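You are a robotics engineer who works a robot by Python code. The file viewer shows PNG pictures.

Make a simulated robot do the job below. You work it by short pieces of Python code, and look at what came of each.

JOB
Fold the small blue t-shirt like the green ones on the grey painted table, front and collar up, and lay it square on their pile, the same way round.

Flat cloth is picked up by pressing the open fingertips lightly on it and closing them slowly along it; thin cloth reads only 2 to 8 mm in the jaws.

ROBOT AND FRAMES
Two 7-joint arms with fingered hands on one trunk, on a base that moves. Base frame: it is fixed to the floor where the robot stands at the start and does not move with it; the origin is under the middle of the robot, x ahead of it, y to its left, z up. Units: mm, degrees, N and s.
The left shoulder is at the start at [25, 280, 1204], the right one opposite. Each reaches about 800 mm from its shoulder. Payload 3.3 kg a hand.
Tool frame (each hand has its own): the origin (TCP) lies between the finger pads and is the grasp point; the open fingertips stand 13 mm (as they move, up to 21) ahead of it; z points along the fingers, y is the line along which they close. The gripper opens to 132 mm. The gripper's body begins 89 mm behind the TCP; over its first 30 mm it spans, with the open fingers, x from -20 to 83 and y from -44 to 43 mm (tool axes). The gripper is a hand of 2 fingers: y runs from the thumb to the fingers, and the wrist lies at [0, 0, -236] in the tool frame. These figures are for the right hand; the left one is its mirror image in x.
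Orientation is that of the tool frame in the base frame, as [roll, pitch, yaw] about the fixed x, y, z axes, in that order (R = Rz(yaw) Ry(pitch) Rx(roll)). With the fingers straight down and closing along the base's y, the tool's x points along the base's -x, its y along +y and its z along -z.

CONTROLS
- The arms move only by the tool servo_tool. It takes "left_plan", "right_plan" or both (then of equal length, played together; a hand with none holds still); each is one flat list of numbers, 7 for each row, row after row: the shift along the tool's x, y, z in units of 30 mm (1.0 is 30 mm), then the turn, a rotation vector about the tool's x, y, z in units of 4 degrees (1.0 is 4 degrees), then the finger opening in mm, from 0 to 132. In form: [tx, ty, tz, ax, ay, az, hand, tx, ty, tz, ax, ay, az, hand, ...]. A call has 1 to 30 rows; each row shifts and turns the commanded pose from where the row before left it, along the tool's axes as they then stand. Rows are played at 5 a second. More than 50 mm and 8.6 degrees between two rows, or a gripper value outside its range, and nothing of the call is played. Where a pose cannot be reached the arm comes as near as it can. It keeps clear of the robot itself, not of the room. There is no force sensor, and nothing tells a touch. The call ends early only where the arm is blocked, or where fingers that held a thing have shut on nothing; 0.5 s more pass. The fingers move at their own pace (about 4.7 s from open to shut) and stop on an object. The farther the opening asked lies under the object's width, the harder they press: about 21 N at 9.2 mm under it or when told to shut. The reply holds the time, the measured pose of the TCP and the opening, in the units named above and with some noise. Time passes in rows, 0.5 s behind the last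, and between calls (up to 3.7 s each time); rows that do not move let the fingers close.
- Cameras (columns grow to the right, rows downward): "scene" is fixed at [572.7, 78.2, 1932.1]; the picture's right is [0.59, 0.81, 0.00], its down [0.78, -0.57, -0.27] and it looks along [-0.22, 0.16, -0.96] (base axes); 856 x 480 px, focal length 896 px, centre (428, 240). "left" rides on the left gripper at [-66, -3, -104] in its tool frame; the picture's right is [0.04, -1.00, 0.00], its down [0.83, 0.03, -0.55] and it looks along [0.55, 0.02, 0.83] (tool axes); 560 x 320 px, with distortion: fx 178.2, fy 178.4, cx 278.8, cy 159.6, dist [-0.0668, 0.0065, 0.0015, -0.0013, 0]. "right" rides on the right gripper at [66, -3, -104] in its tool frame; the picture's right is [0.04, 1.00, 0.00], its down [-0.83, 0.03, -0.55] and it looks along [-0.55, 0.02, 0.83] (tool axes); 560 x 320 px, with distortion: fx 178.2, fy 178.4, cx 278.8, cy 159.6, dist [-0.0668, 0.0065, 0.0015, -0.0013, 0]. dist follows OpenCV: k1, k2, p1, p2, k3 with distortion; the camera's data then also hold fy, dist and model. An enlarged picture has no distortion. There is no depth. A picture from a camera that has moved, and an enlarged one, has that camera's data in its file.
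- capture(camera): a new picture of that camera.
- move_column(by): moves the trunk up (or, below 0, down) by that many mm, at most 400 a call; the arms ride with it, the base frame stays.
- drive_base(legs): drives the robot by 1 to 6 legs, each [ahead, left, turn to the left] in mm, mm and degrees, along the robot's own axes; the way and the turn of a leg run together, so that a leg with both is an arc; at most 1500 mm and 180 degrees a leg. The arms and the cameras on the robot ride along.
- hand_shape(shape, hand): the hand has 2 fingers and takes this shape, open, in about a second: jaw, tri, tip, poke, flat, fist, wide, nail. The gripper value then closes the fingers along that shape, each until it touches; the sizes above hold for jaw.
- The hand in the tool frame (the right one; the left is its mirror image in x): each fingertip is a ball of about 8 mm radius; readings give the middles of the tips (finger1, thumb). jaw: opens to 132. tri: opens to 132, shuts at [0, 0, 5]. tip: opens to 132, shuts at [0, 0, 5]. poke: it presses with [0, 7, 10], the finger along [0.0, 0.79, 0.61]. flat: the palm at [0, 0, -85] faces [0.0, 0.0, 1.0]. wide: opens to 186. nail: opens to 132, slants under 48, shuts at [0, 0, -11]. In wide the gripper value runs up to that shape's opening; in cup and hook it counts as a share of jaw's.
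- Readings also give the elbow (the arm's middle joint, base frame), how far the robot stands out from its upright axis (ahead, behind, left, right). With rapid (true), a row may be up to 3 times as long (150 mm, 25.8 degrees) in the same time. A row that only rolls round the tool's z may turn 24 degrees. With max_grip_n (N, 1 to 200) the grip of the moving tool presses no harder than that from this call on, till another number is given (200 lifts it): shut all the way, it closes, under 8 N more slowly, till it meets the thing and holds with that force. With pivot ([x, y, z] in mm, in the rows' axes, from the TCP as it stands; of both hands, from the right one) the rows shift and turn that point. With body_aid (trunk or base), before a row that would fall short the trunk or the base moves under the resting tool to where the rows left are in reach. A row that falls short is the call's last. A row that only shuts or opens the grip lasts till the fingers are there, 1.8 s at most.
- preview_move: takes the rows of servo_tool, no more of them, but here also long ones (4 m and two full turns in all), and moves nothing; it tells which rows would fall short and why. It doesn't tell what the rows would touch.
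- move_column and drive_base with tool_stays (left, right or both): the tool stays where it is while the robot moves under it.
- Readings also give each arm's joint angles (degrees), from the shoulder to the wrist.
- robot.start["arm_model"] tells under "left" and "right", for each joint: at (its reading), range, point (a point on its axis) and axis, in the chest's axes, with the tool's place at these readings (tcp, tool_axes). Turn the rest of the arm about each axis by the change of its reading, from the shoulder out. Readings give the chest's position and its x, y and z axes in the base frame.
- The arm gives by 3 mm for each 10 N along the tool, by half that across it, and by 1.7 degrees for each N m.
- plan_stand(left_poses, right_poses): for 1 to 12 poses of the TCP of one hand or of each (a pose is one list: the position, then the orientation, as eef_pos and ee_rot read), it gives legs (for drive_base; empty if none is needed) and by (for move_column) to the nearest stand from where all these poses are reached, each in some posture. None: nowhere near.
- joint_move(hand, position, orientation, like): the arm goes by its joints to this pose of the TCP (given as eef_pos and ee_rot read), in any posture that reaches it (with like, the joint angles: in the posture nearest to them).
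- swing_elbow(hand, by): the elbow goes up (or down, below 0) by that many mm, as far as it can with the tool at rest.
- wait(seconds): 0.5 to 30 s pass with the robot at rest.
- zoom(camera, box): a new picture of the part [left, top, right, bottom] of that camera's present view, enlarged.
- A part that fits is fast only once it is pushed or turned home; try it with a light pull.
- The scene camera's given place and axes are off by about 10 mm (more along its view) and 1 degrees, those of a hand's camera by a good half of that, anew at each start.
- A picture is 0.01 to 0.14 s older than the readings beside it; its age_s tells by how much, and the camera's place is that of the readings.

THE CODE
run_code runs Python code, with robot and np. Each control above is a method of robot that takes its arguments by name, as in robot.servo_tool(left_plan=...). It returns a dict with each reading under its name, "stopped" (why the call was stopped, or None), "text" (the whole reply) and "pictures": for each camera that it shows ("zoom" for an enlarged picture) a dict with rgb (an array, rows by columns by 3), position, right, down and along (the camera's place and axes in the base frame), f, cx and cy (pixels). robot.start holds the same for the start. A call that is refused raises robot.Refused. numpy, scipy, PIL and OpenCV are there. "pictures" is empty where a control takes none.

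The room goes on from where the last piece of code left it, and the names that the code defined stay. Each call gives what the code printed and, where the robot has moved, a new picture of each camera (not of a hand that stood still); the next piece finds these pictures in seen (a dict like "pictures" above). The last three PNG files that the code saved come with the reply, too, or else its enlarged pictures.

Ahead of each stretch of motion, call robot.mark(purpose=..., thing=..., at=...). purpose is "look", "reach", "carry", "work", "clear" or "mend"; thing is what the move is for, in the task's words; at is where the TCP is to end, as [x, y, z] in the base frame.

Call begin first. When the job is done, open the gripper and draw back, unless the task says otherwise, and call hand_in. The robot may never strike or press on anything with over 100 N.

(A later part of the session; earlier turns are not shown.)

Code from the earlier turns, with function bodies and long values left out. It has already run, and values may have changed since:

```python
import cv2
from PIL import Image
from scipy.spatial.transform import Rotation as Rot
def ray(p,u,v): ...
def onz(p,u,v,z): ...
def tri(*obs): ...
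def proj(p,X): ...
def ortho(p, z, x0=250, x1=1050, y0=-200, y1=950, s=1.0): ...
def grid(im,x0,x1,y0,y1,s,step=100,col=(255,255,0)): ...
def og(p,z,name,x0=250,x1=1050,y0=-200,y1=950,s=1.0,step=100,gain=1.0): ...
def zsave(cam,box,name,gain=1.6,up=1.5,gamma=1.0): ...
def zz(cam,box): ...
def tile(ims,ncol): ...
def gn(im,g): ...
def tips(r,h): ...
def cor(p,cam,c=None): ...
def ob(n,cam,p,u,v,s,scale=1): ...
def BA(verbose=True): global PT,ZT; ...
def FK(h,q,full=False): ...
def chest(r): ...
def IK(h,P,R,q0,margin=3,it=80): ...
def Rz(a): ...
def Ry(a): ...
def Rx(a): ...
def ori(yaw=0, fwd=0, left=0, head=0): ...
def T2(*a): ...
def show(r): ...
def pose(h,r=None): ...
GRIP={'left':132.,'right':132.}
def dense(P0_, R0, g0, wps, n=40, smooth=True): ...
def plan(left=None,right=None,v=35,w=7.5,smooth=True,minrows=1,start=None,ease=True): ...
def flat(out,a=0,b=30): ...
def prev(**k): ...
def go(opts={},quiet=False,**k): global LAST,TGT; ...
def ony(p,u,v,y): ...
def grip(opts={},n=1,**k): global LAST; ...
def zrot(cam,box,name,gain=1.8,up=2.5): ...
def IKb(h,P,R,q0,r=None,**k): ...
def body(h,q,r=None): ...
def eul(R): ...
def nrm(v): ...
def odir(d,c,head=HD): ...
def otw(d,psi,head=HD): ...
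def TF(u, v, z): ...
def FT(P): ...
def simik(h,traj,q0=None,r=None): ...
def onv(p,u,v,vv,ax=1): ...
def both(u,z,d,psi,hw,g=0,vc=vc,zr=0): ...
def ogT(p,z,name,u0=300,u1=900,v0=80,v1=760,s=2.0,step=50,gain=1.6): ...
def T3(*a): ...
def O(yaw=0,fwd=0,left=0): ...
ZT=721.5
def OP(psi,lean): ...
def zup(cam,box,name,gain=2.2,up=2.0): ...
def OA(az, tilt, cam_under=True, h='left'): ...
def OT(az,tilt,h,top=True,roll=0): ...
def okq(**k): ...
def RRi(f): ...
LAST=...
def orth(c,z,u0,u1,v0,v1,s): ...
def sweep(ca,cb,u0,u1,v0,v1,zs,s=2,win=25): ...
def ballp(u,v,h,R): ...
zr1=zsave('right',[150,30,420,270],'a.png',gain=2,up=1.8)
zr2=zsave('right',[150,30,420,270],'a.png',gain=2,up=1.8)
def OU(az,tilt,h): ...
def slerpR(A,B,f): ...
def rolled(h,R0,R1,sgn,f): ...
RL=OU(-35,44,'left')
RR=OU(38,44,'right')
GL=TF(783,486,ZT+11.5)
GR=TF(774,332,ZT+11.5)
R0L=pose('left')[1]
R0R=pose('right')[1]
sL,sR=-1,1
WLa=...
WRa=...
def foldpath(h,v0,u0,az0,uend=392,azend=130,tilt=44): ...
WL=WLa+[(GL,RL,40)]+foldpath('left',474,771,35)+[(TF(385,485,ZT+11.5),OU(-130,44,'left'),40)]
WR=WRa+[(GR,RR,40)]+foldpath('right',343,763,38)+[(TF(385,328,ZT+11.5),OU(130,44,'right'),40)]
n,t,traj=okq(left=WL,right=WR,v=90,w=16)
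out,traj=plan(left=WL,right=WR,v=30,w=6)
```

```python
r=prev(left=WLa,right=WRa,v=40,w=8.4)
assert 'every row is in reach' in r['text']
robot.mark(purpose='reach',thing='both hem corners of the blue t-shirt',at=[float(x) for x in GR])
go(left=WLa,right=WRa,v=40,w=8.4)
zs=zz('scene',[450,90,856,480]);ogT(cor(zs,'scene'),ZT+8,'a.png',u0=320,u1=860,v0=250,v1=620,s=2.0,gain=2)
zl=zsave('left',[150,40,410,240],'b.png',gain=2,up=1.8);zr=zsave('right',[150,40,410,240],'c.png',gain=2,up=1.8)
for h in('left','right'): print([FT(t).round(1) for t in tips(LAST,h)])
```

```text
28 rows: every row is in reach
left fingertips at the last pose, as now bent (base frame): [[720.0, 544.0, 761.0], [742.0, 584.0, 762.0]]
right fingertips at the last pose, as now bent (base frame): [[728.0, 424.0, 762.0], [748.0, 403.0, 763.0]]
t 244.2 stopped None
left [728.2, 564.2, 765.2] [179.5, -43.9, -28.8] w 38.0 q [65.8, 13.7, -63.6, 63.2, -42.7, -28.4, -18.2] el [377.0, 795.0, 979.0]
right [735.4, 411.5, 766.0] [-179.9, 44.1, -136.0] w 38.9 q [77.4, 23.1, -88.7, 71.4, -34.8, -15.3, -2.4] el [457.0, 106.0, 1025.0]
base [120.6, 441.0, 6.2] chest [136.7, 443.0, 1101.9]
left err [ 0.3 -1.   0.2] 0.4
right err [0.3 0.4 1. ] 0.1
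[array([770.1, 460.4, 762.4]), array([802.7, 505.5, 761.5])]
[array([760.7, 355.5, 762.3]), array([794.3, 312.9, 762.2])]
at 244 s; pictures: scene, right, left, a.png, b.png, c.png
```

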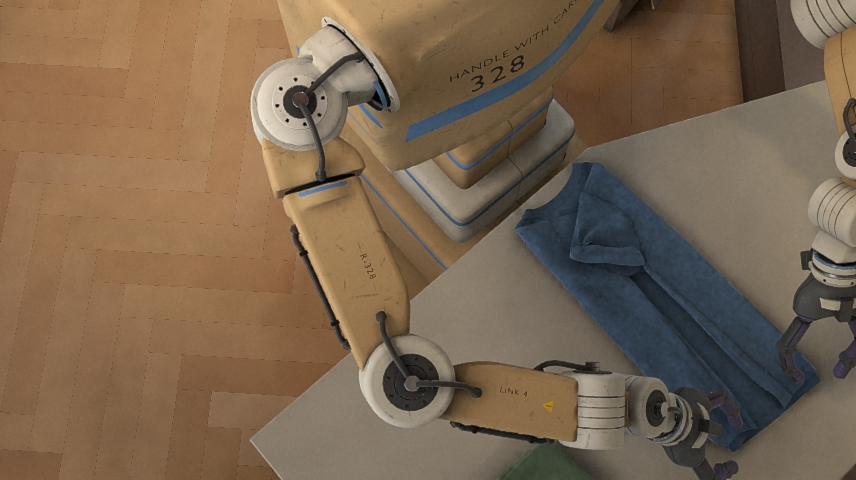

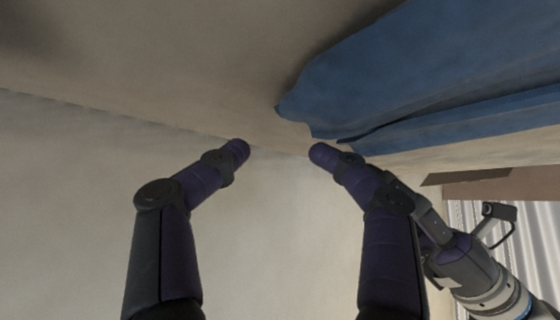

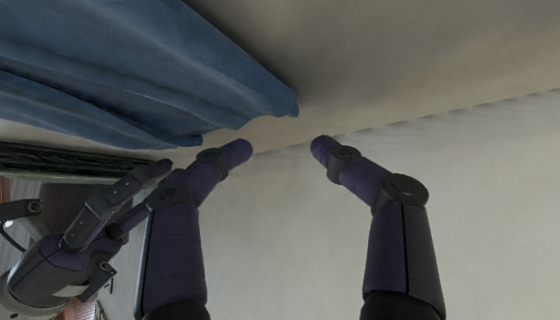

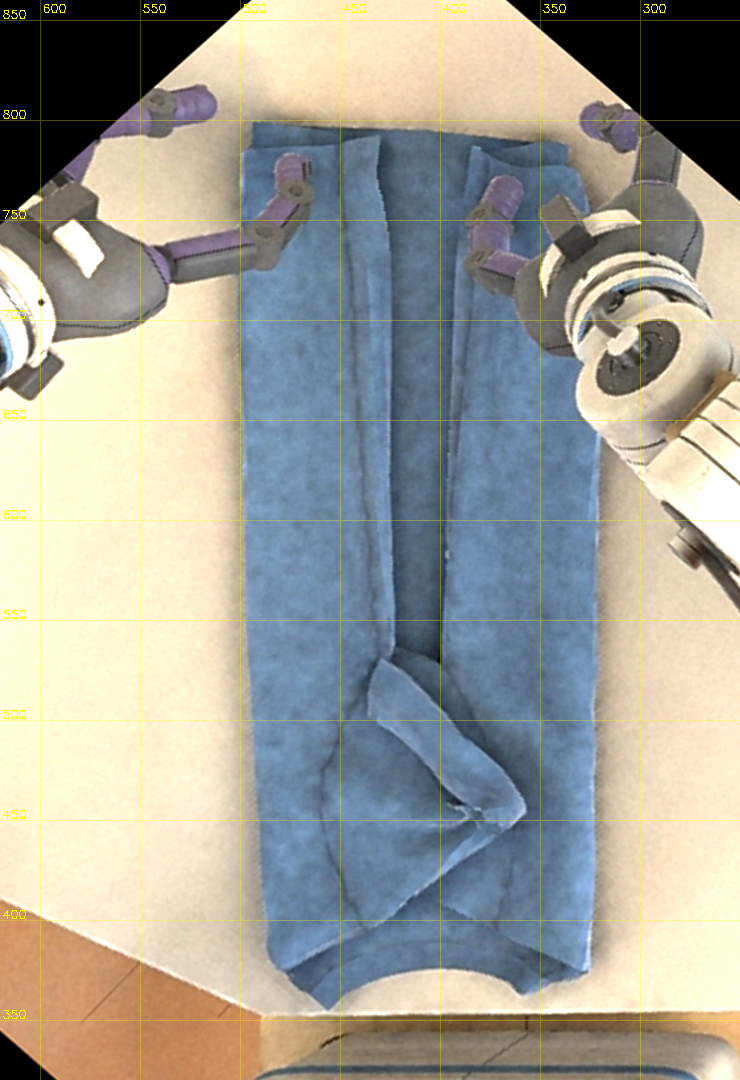

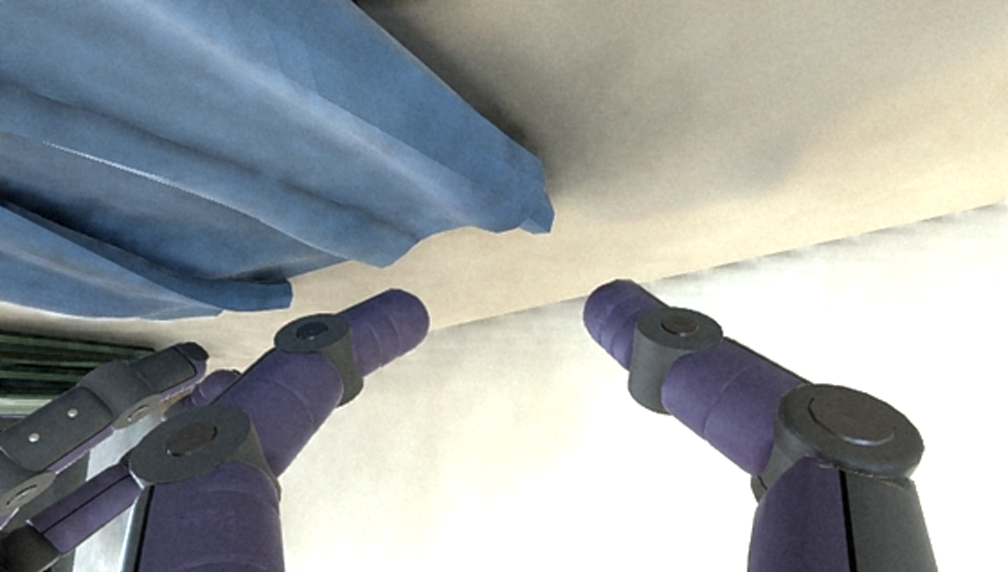

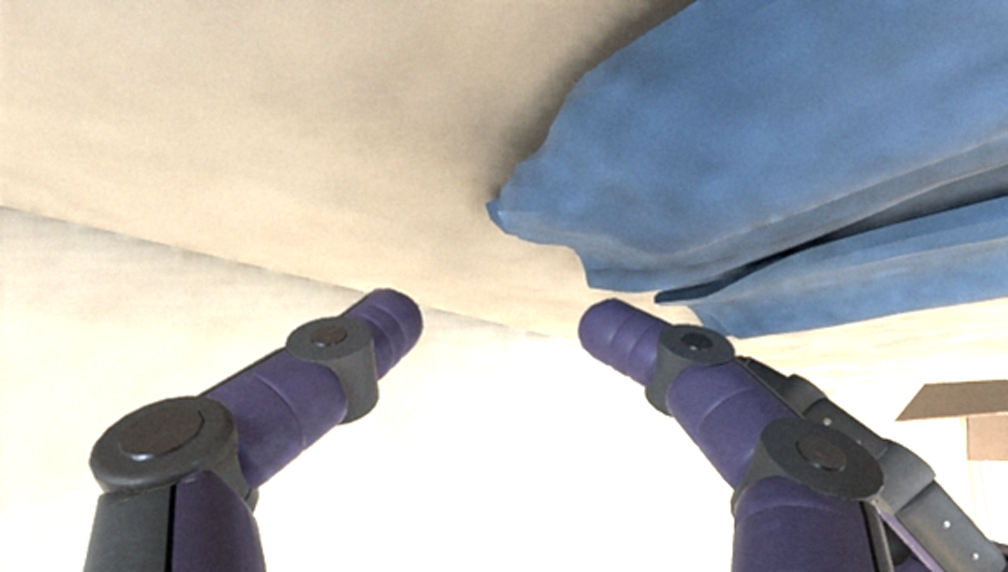

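```python
GL=TF(776,485,ZT+11.8);GR=TF(769,335,ZT+11.6)
robot.mark(purpose='reach',thing='both hem corners of the blue t-shirt',at=[float(x) for x in GR])
WL=[(GL+[0,0,14],RL,40),(GL,RL,40)];WR=[(GR+[0,0,14],RR,40),(GR,RR,40)]
r=prev(left=WL,right=WR,v=14)
assert 'every row is in reach' in r['text']
r=go(left=WL,right=WR,v=14,quiet=True)
def closein(dl,dr,n,nm,g=0.0,opts={}):
    global LAST
    dL=pose('left')[1].T@(TF(*dl)-TF(0,0,0))/30/nm;dR=pose('right')[1].T@(TF(*dr)-TF(0,0,0))/30/nm
    a=[];b=[]
    for k in range(n):
        a+=list(dL*(k<nm))+[0,0,0,g];b+=list(dR*(k<nm))+[0,0,0,g]
    LAST=robot.servo_tool(left_plan=[float(x) for x in a],right_plan=[float(x) for x in b],**opts);GRIP['left']=g;GRIP['right']=g
    show(LAST)
    for h in('left','right'): print([FT(t).round(1) for t in tips(LAST,h)])
closein((-15*.574,-15*.819,0),(-15*.616,15*.788,0),9,7)
def zflip(cam,box,name,gain=2,up=1.6):
    p=zz(cam,box);im=cv2.resize(gn(p['rgb'],gain),None,fx=up,fy=up,interpolation=cv2.INTER_CUBIC)[::-1,::-1]
    Image.fromarray(np.ascontiguousarray(im)).save(name);return p
zl=zflip('left',[190,80,370,200],'b.png');zr=zflip('right',[190,80,370,200],'c.png')
zs=zsave('scene',[690,320,856,480],'a.png',gain=2,up=1.4)
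```

```text
4 rows: every row is in reach
left fingertips at the last pose, as now bent (base frame): [[711.0, 539.0, 729.0], [738.0, 587.0, 729.0]]
right fingertips at the last pose, as now bent (base frame): [[713.0, 435.0, 729.0], [751.0, 396.0, 730.0]]
t 247.5 stopped None
left [714.0, 550.7, 734.4] [-179.8, -44.1, -28.8] w 4.6 q [61.7, 12.9, -66.2, 64.5, -36.6, -30.5, -19.8] el [369.0, 790.0, 959.0]
right [719.6, 424.5, 735.6] [180.0, 44.4, -135.9] w 0.0 q [73.3, 21.6, -89.7, 71.3, -30.4, -17.8, -4.2] el [451.0, 113.0, 1005.0]
base [120.6, 441.0, 6.2] chest [135.5, 443.0, 1101.9]
[array([762.8, 460.8, 731.4]), array([771.4, 474.2, 731.6])]
[array([755.1, 358.6, 731.7]), array([765.1, 347.1, 732.4])]
at 248 s; pictures: scene, right, left, b.png, c.png, a.png
```

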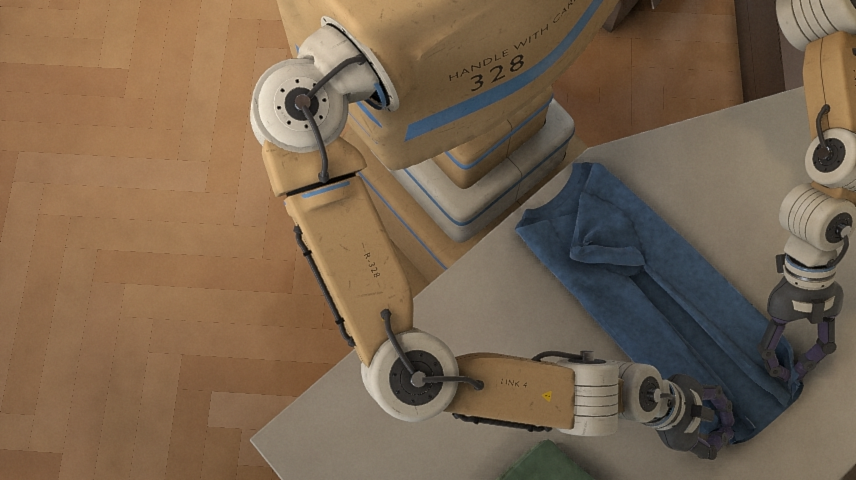

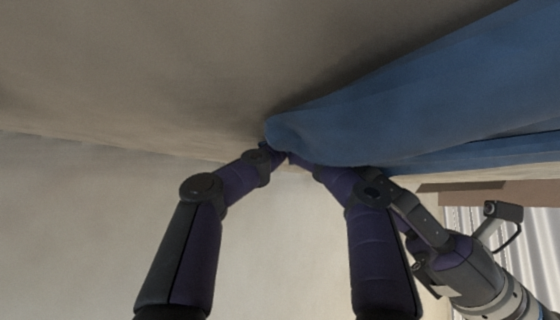

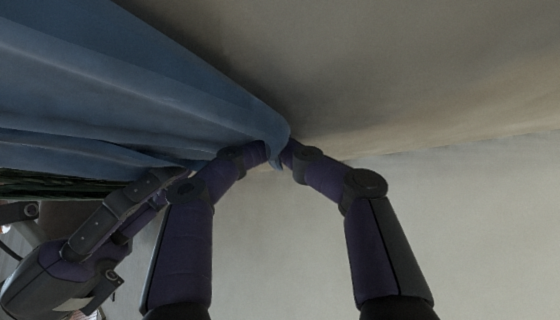

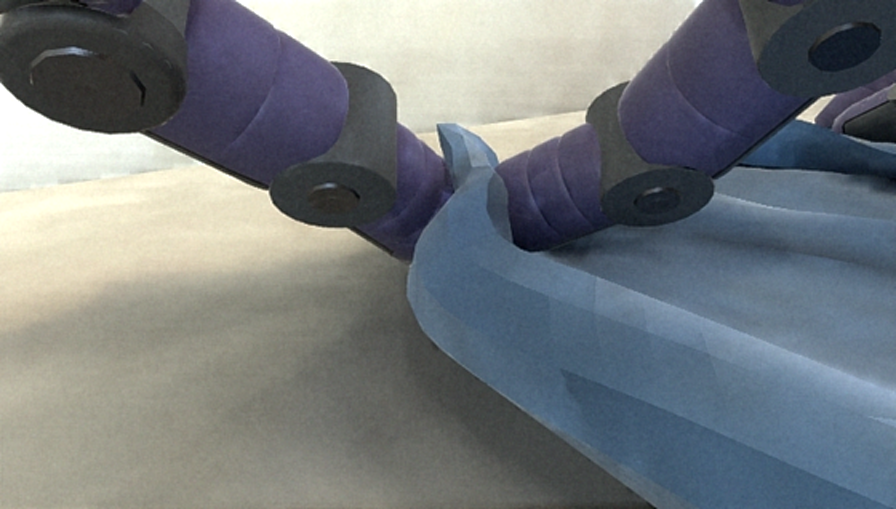

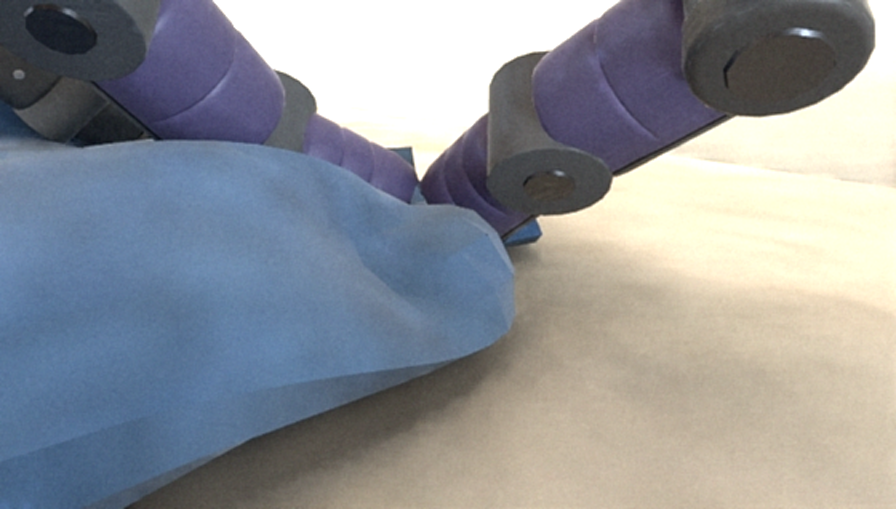

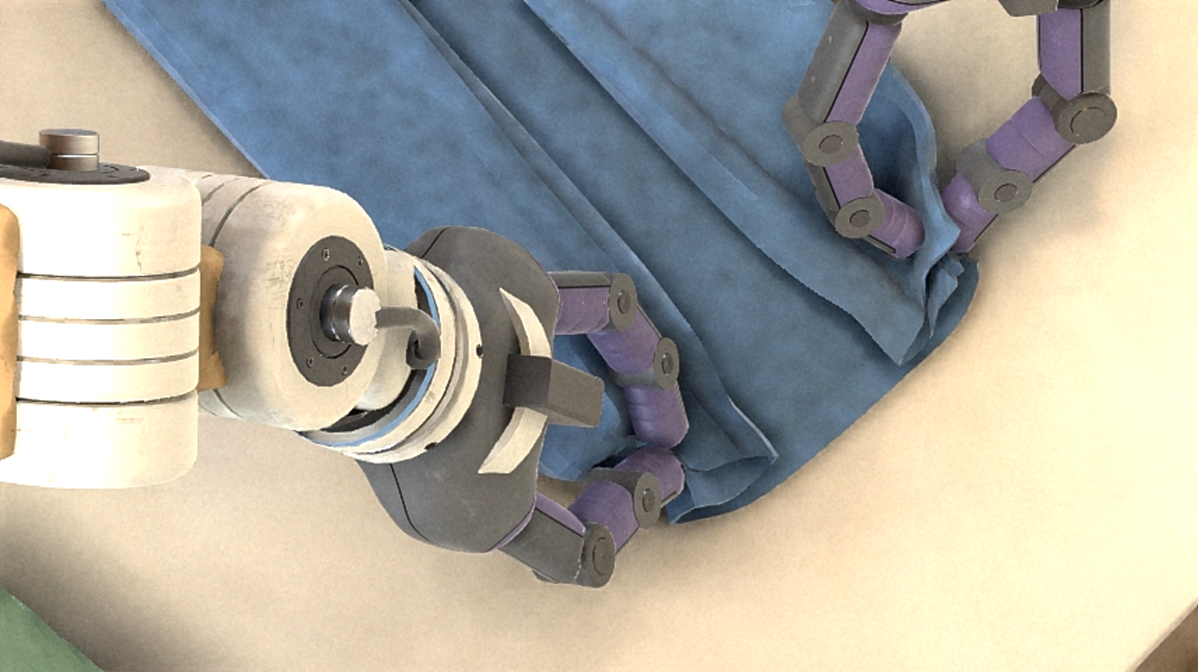

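```python
robot.mark(purpose='work',thing='fold the hem of the blue t-shirt up to its collar',at=[float(x) for x in TF(392,345,765)])
WL=[(pose('left')[0]+TF(-2,0,20),RL,0)];WR=[(pose('right')[0]+TF(-2,0,20),RR,0)]
r=go(left=WL,right=WR,v=10)
zl=zflip('left',[170,60,390,200],'b.png');zr=zflip('right',[170,60,390,200],'c.png')
zs=zsave('scene',[690,320,856,480],'a.png',gain=2,up=1.4)
```

```text
t 248.8 stopped None
left [711.9, 550.6, 752.9] [-179.7, -43.9, -29.4] w 4.3 q [63.0, 13.9, -64.5, 67.7, -40.8, -32.1, -17.4] el [371.0, 795.0, 966.0]
right [717.8, 423.8, 752.6] [-179.7, 43.6, -135.7] w 0.0 q [75.3, 22.4, -88.5, 74.1, -34.4, -19.1, -1.8] el [454.0, 110.0, 1015.0]
base [120.6, 441.0, 6.2] chest [136.6, 443.0, 1101.8]
left err [-0.1  0.1 -1.5] 0.3
right err [ 0.2 -0.5 -3. ] 0.5
at 249 s; pictures: scene, right, left, b.png, c.png, a.png
```

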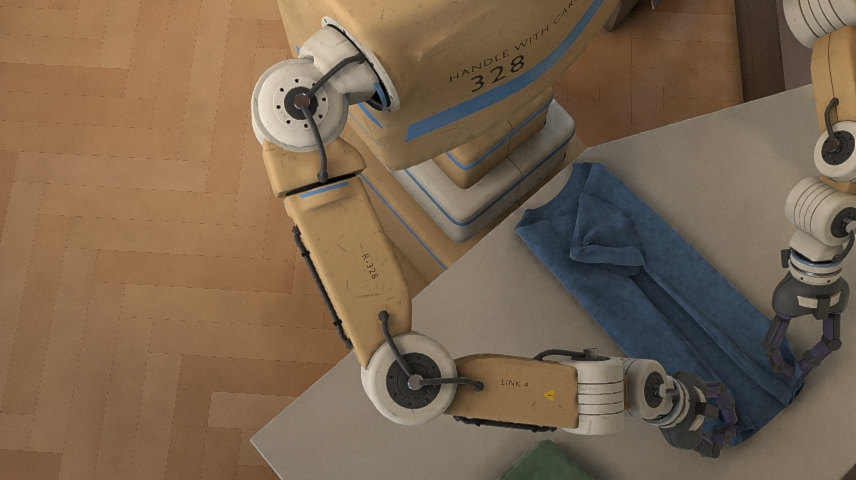

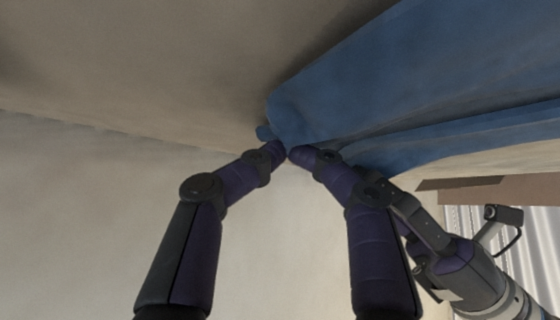

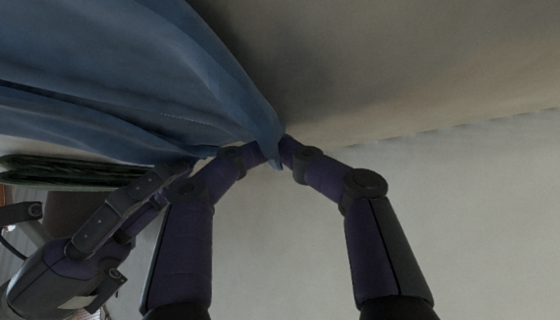

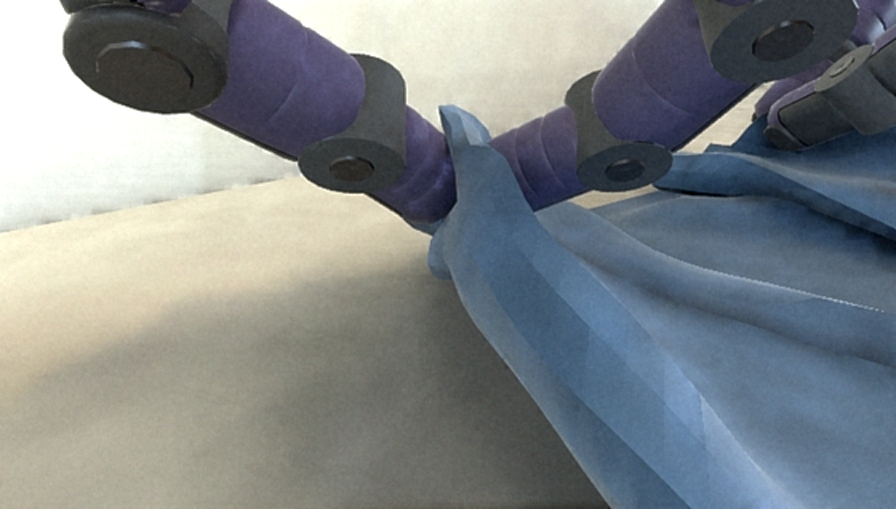

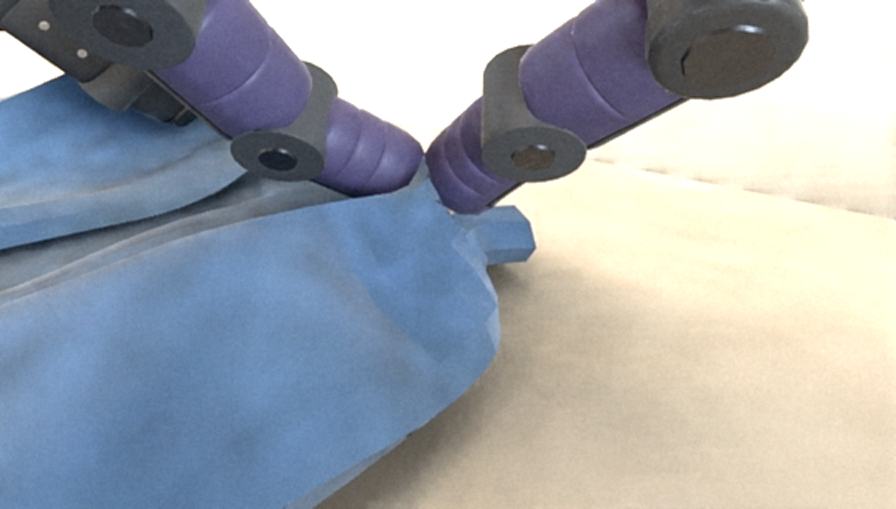

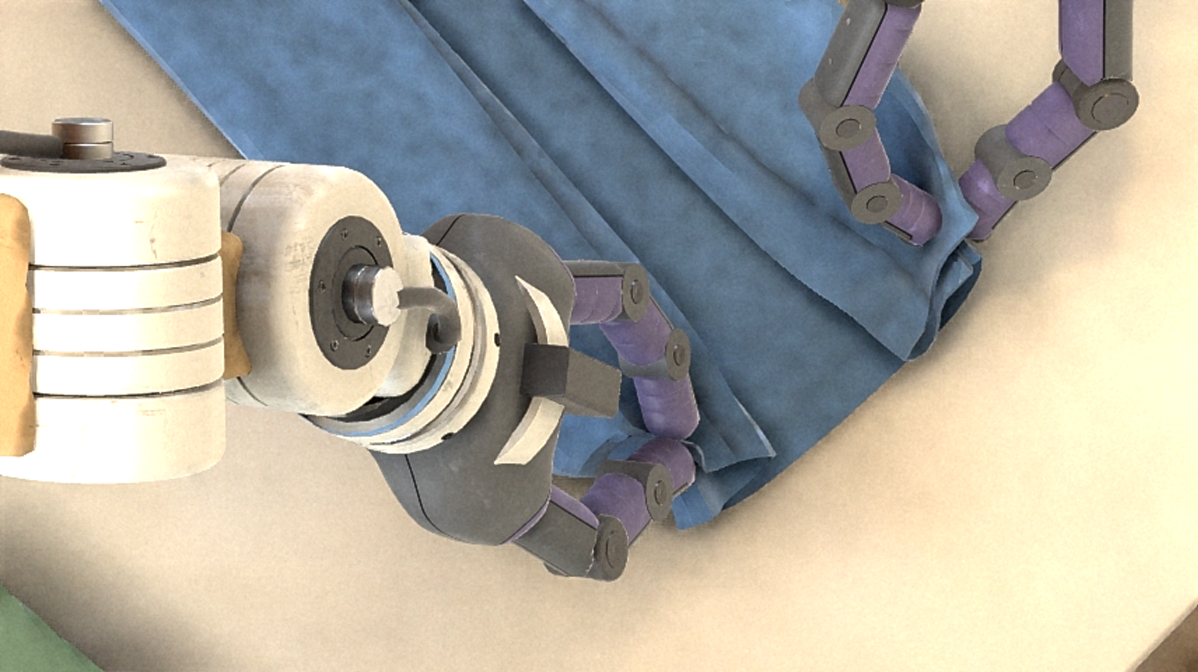

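```python
zr=zflip('right',[240,115,330,175],'c.png',up=2);zs=zsave('scene',[700,410,770,465],'a.png',gain=2.3,up=1.4)
print([FT(t).round(1) for t in tips(LAST,'right')])
ogT(cor(zz('scene',[670,370,830,480]),'scene'),ZT+15,'b.png',u0=700,u1=820,v0=290,v1=430,s=6,step=20,gain=2.2)
```

```text
[array([753.2, 358. , 748.6]), array([763.2, 346.6, 749.4])]
at 249 s; pictures: c.png, a.png, b.png
```

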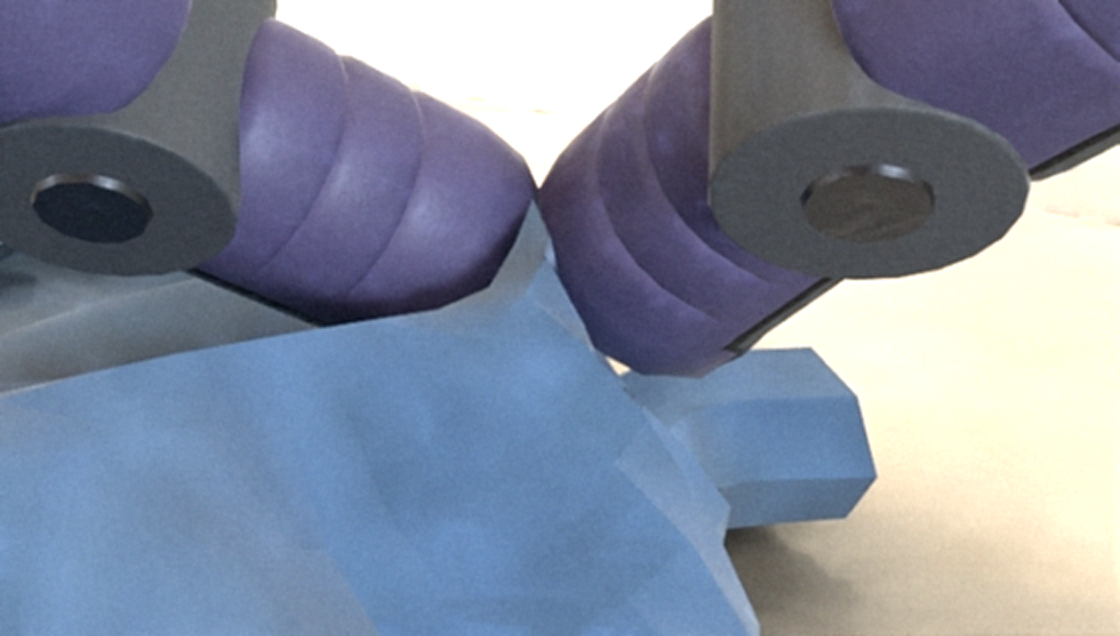

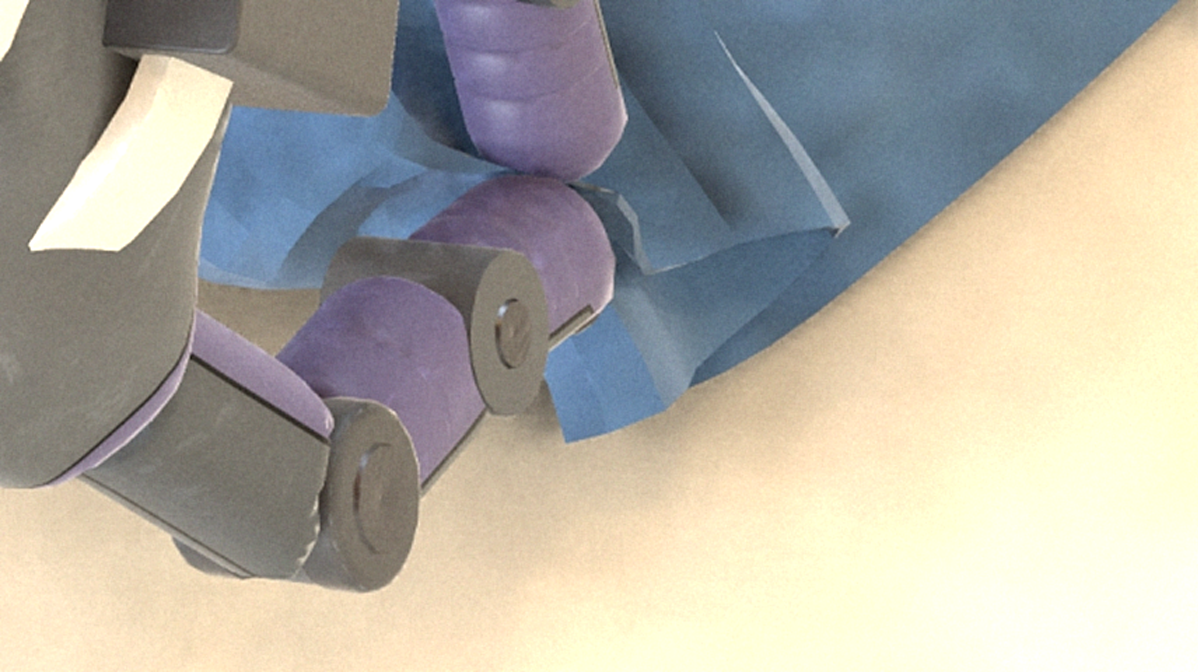

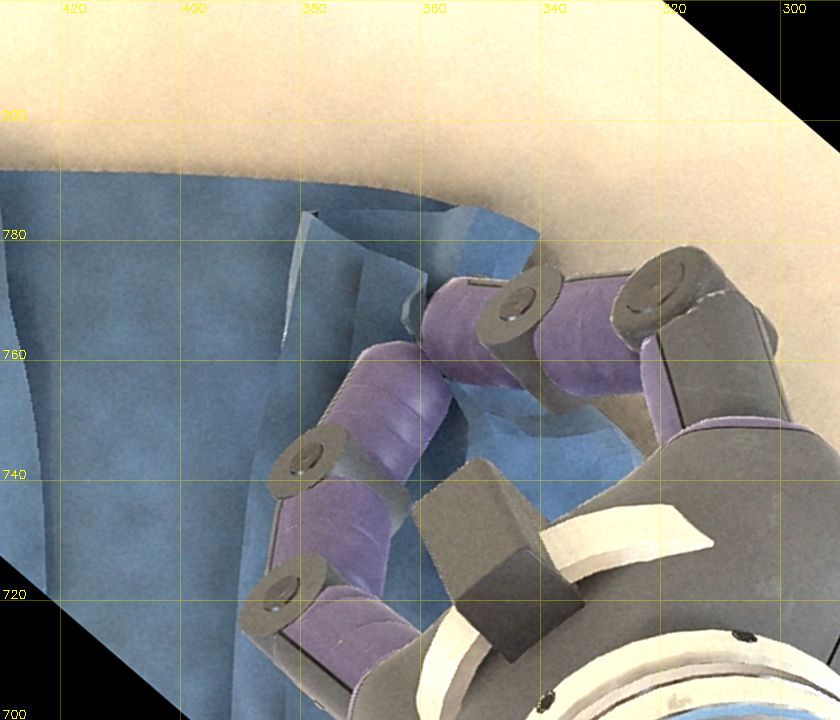

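```python
RR=OU(30,44,'right');GR=TF(757,334,ZT+11.2)
robot.mark(purpose='mend',thing='right hem corner of the blue t-shirt',at=[float(x) for x in GR])
p0=pose('right')[0]
WR=[(p0+TF(0,-3,2),OU(36,44,'right'),42),(GR+[0,0,24],RR,42)]
r=go(right=WR,v=6,minrows=8)
print([FT(t).round(1) for t in tips(LAST,'right')])
zr=zflip('right',[170,50,390,200],'c.png')
ogT(cor(zz('scene',[670,370,830,480]),'scene'),ZT+10,'b.png',u0=700,u1=820,v0=290,v1=430,s=6,step=20,gain=2.2)
```

```text
t 250.8 stopped None
left [711.9, 550.5, 752.7] [-179.7, -43.9, -29.4] w 4.3 q [63.0, 13.9, -64.5, 67.7, -40.7, -32.1, -17.5] el [371.0, 795.0, 966.0]
right [717.4, 411.6, 756.9] [179.6, 43.9, -144.4] w 41.5 q [74.1, 23.6, -86.6, 79.1, -35.8, -28.3, 5.5] el [452.0, 104.0, 1011.0]
base [120.6, 441.0, 6.2] chest [136.5, 443.0, 1101.9]
right err [-0.5  0.3  0.2] 0.3
[array([745.9, 361.6, 752.7]), array([774. , 308.8, 753. ])]
at 251 s; pictures: scene, right, c.png, b.png
```

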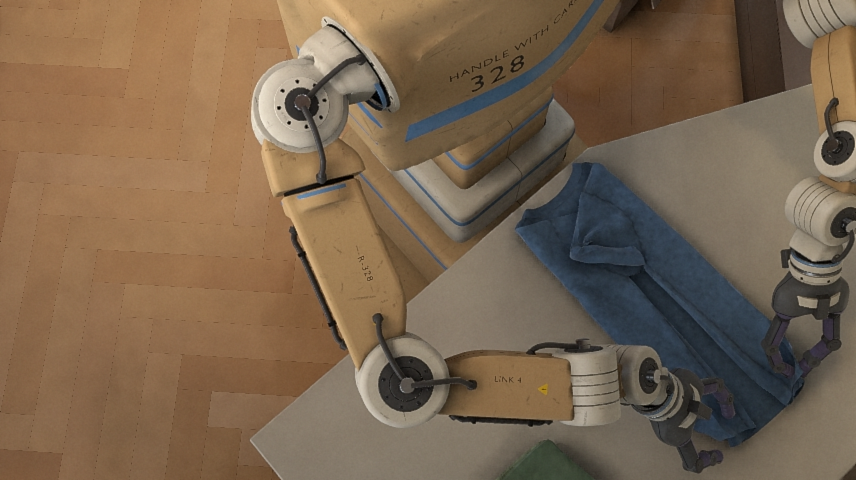

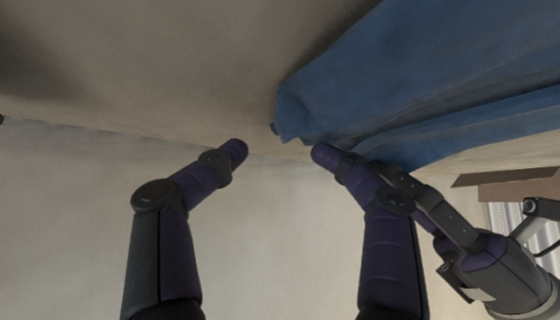

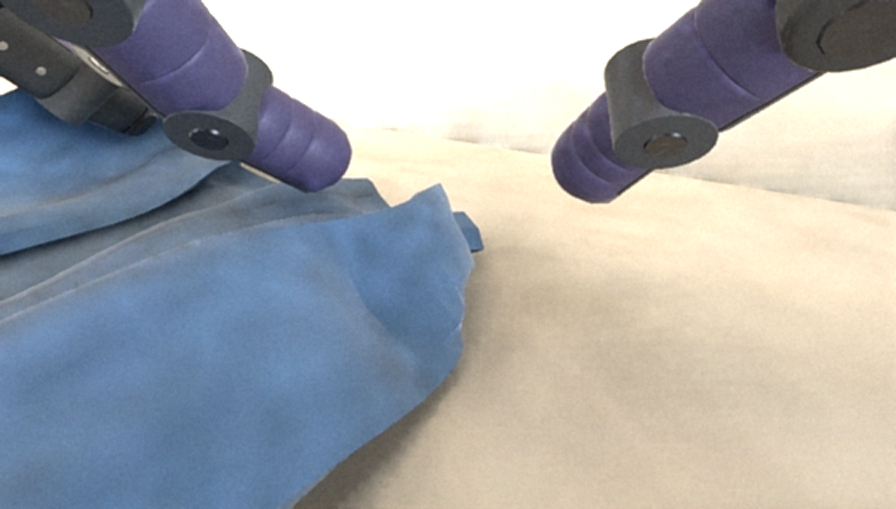

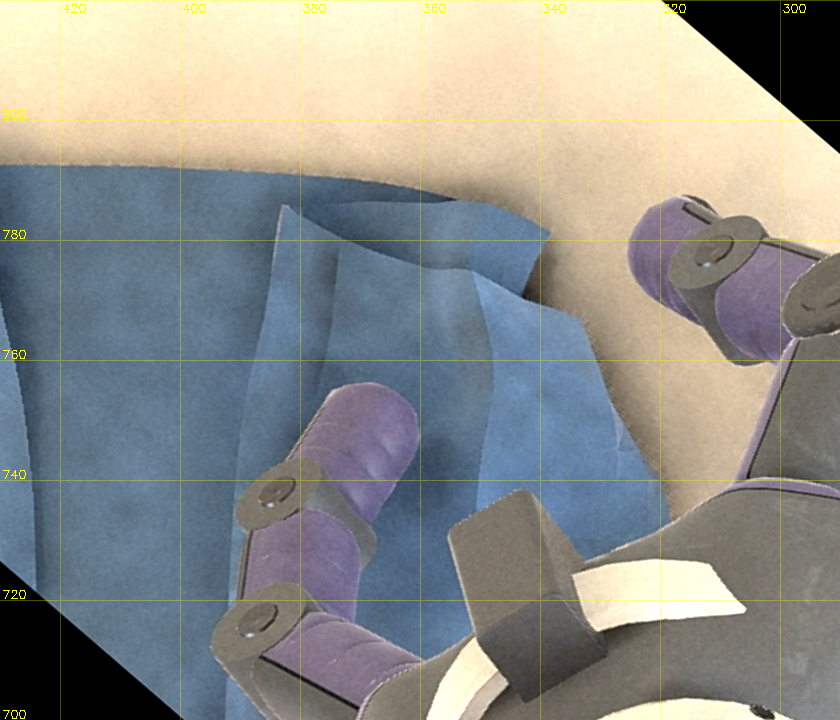

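```python
RR=OU(26,44,'right');GR=TF(753,343,ZT+11.0)
WR=[(GR+[0,0,12],RR,45),(GR,RR,45)]
r=prev(right=WR,v=12)
assert 'every row is in reach' in r['text']
r=go(right=WR,v=12,quiet=True)
d=RR.T@(TF(-16*.438,16*.899,0)-TF(0,0,0))/30/8
b=[]
for k in range(10): b+=list(d*(k<8))+[0,0,0,0]
LAST=robot.servo_tool(right_plan=[float(x) for x in b]);GRIP['right']=0;show(LAST)
print([FT(t).round(1) for t in tips(LAST,'right')])
zr=zflip('right',[190,80,370,200],'c.png')
zs=zsave('scene',[690,320,856,480],'a.png',gain=2,up=1.4)
```

```text
4 rows: every row is in reach
right fingertips at the last pose, as now bent (base frame): [[701.0, 446.0, 728.0], [732.0, 396.0, 729.0]]
t 254.5 stopped None
left [711.7, 550.8, 752.6] [-179.7, -43.9, -29.4] w 4.3 q [63.0, 13.7, -64.7, 67.2, -40.5, -31.8, -17.7] el [371.0, 794.0, 967.0]
right [704.7, 434.6, 735.6] [179.6, 44.5, -148.1] w 0.0 q [71.3, 19.2, -89.0, 78.1, -31.7, -34.7, 8.2] el [450.0, 125.0, 996.0]
base [120.6, 441.0, 6.2] chest [135.3, 443.2, 1102.9]
[array([743.7, 372.5, 731.6]), array([750.6, 357.8, 731.5])]
at 255 s; pictures: scene, right, c.png, a.png
```

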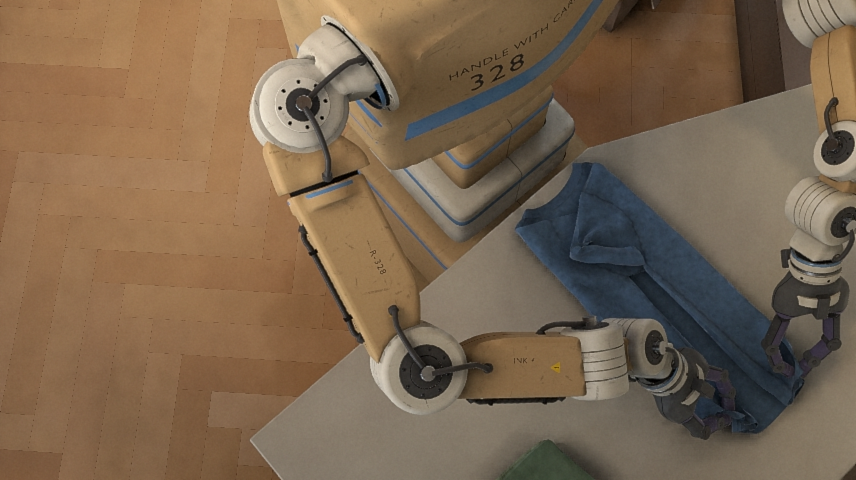

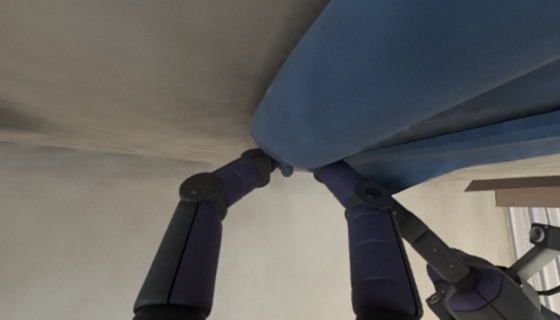

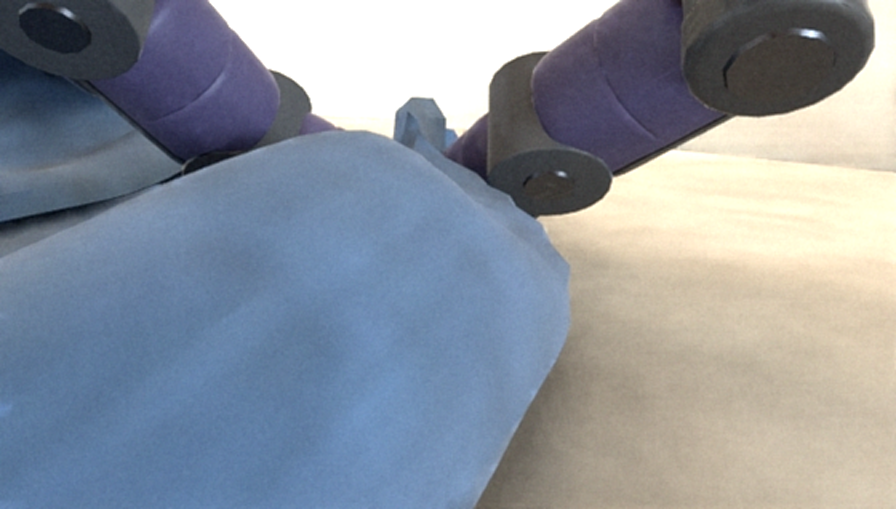

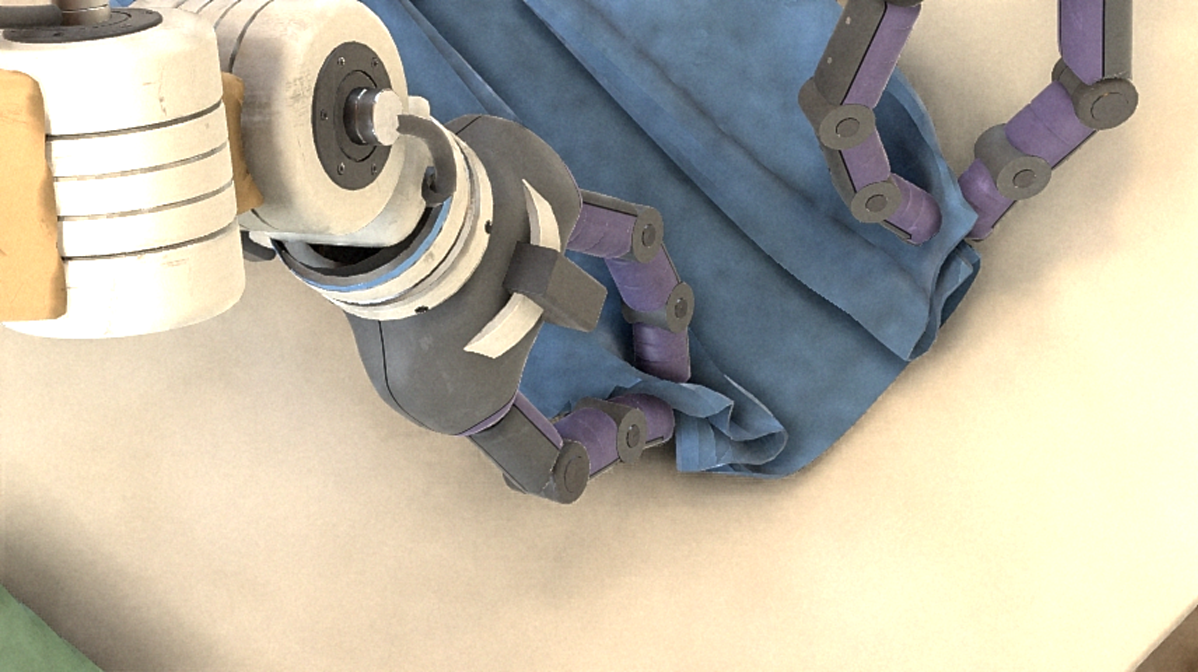

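```python
def arcp(h,th,f,k=1.0):
    r0,v0,v1,a0,a1,s=((187,467,474,35,135,-1) if h=='left' else (167,363,352,26,138,1))
    t=np.radians(th)
    return (TF(581+k*r0*np.cos(t),v0+(v1-v0)*min(1,f*2.5),ZT+14+k*(r0-8)*np.sin(t)),OU(s*(a0+(a1-a0)*f),44,h),0)
A=[(18,.05,.98),(42,.2,.97),(66,.36,.97),(90,.5,.98),(114,.66,.96),(138,.82,.93),(158,.96,.93)]
WL=[arcp('left',*a) for a in A];WR=[arcp('right',*a) for a in A]
print([FT(w[0]).round(0) for w in WL],[FT(w[0]).round(0) for w in WR])
r=prev(left=WL,right=WR,v=30)
assert 'every row is in reach' in r['text']
robot.mark(purpose='work',thing='fold the hem of the blue t-shirt up to its collar',at=[float(x) for x in WR[-1][0]])
go(left=WL[:4],right=WR[:4],v=28)
zs=zz('scene',[450,90,856,480]);ogT(cor(zs,'scene'),ZT+8,'a.png',u0=320,u1=860,v0=250,v1=620,s=2.0,gain=2)
zl=zflip('left',[80,0,480,230],'b.png');zr=zflip('right',[80,0,480,230],'c.png')
```

```text
[array([755., 468., 790.]), array([716., 470., 852.]), array([655., 473., 894.]), array([581., 474., 911.]), array([508., 474., 892.]), array([452., 474., 847.]), array([420., 474., 798.])] [array([737., 362., 784.]), array([701., 358., 839.]), array([647., 353., 876.]), array([581., 352., 891.]), array([516., 352., 875.]), array([466., 352., 834.]), array([437., 352., 791.])]
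18 rows: every row is in reach
left fingertips at the last pose, as now bent (base frame): [[356.0, 520.0, 795.0], [369.0, 511.0, 795.0]]
right fingertips at the last pose, as now bent (base frame): [[386.0, 388.0, 784.0], [397.0, 400.0, 784.0]]
t 257.3 stopped None
left [528.4, 532.6, 911.5] [-179.9, -44.3, -79.0] w 4.3 q [81.9, 33.1, -63.2, 103.8, -69.3, 7.3, -14.8] el [361.0, 887.0, 1063.0]
right [541.3, 411.4, 888.5] [-179.9, 43.7, -92.0] w 0.0 q [88.9, 41.1, -80.2, 108.8, -54.8, 9.0, -11.5] el [434.0, 22.0, 1089.0]
base [120.6, 441.0, 6.2] chest [136.0, 443.0, 1102.5]
left err [0.1 0.5 0.6] 0.3
right err [ 0.3  0.6 -2.8] 0.3
at 258 s; pictures: scene, right, left, a.png, b.png, c.png
```

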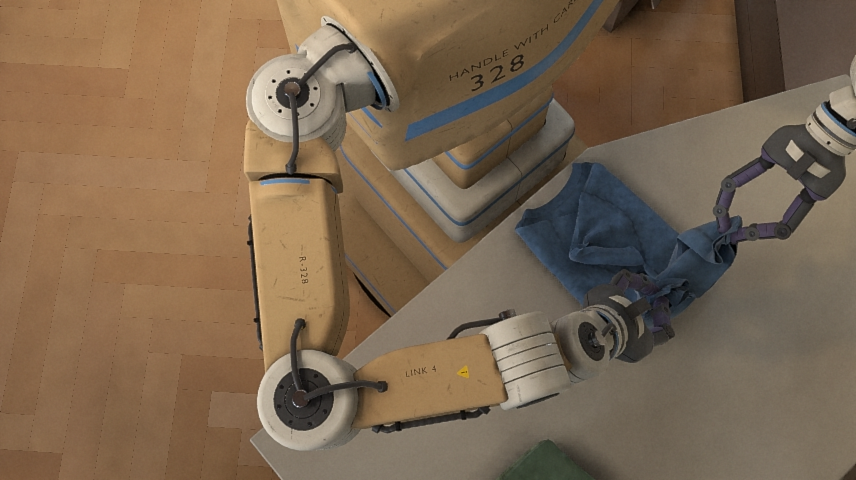

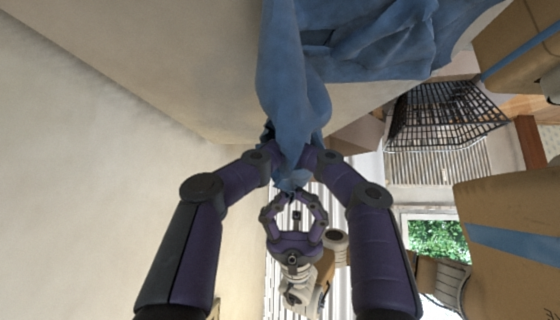

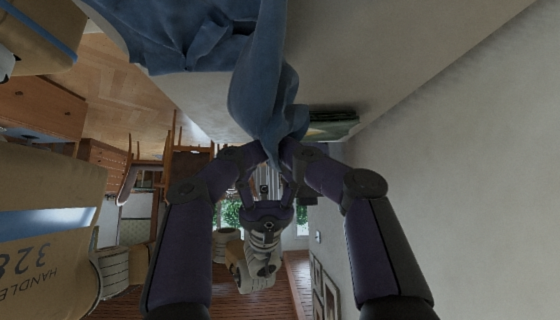

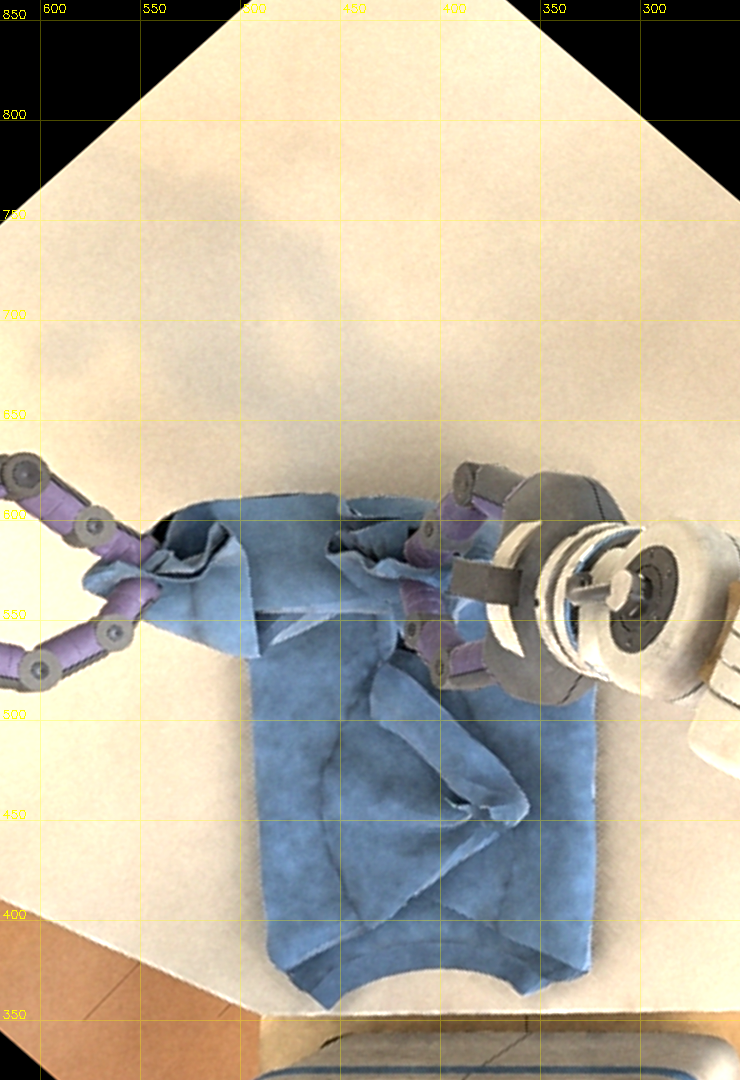

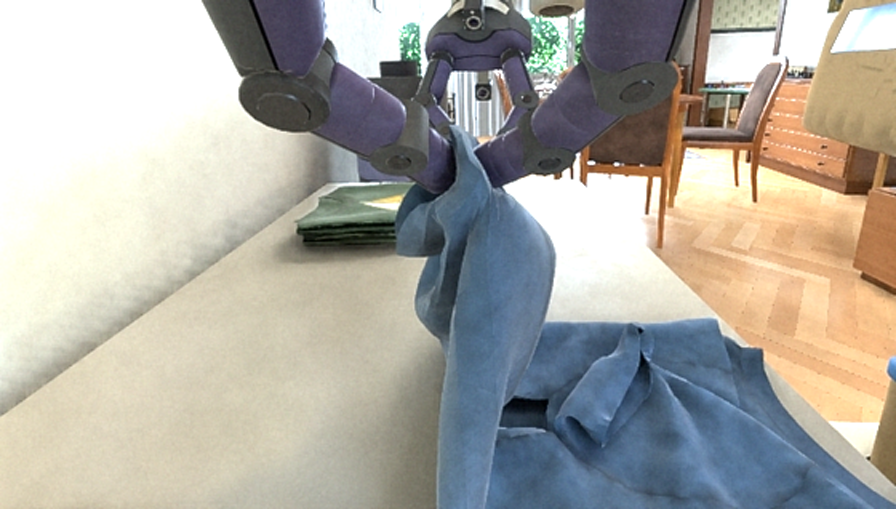

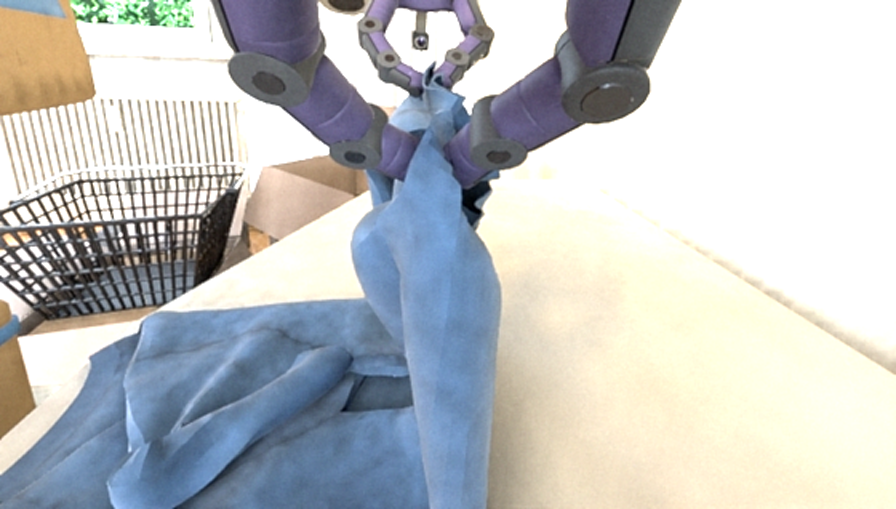

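```python
def adj(w,dv): return (w[0]+TF(0,dv,0),w[1],w[2])
WL2=[adj(WL[4],5),adj(WL[5],8),adj(WL[6],8)];WR2=[adj(WR[4],-5),adj(WR[5],-8),adj(WR[6],-8)]
r=prev(left=WL2,right=WR2,v=26)
assert 'every row is in reach' in r['text']
go(left=WL2,right=WR2,v=26)
zs=zz('scene',[450,90,856,480]);ogT(cor(zs,'scene'),ZT+15,'a.png',u0=320,u1=660,v0=250,v1=620,s=3.0,gain=2)
zl=zflip('left',[0,0,480,230],'b.png');zr=zflip('right',[80,0,560,230],'c.png')
```

```text
9 rows: every row is in reach
left fingertips at the last pose, as now bent (base frame): [[355.0, 529.0, 795.0], [368.0, 519.0, 795.0]]
right fingertips at the last pose, as now bent (base frame): [[387.0, 380.0, 787.0], [397.0, 392.0, 787.0]]
t 259.9 stopped None
left [366.3, 524.0, 798.0] [179.8, -44.0, -125.0] w 4.3 q [75.4, 28.9, -80.4, 105.5, -69.8, 21.3, -53.8] el [365.0, 866.0, 1023.0]
right [398.6, 387.5, 791.2] [179.9, 44.1, -40.5] w 0.0 q [84.4, 30.8, -94.4, 100.9, -61.9, 29.9, -59.8] el [453.0, 69.0, 1058.0]
base [120.6, 441.0, 6.2] chest [135.8, 443.0, 1102.0]
left err [-0.8  0.8  0.1] 0.2
right err [-0.  -0.3  0.3] 0.1
at 260 s; pictures: scene, right, left, a.png, b.png, c.png
```

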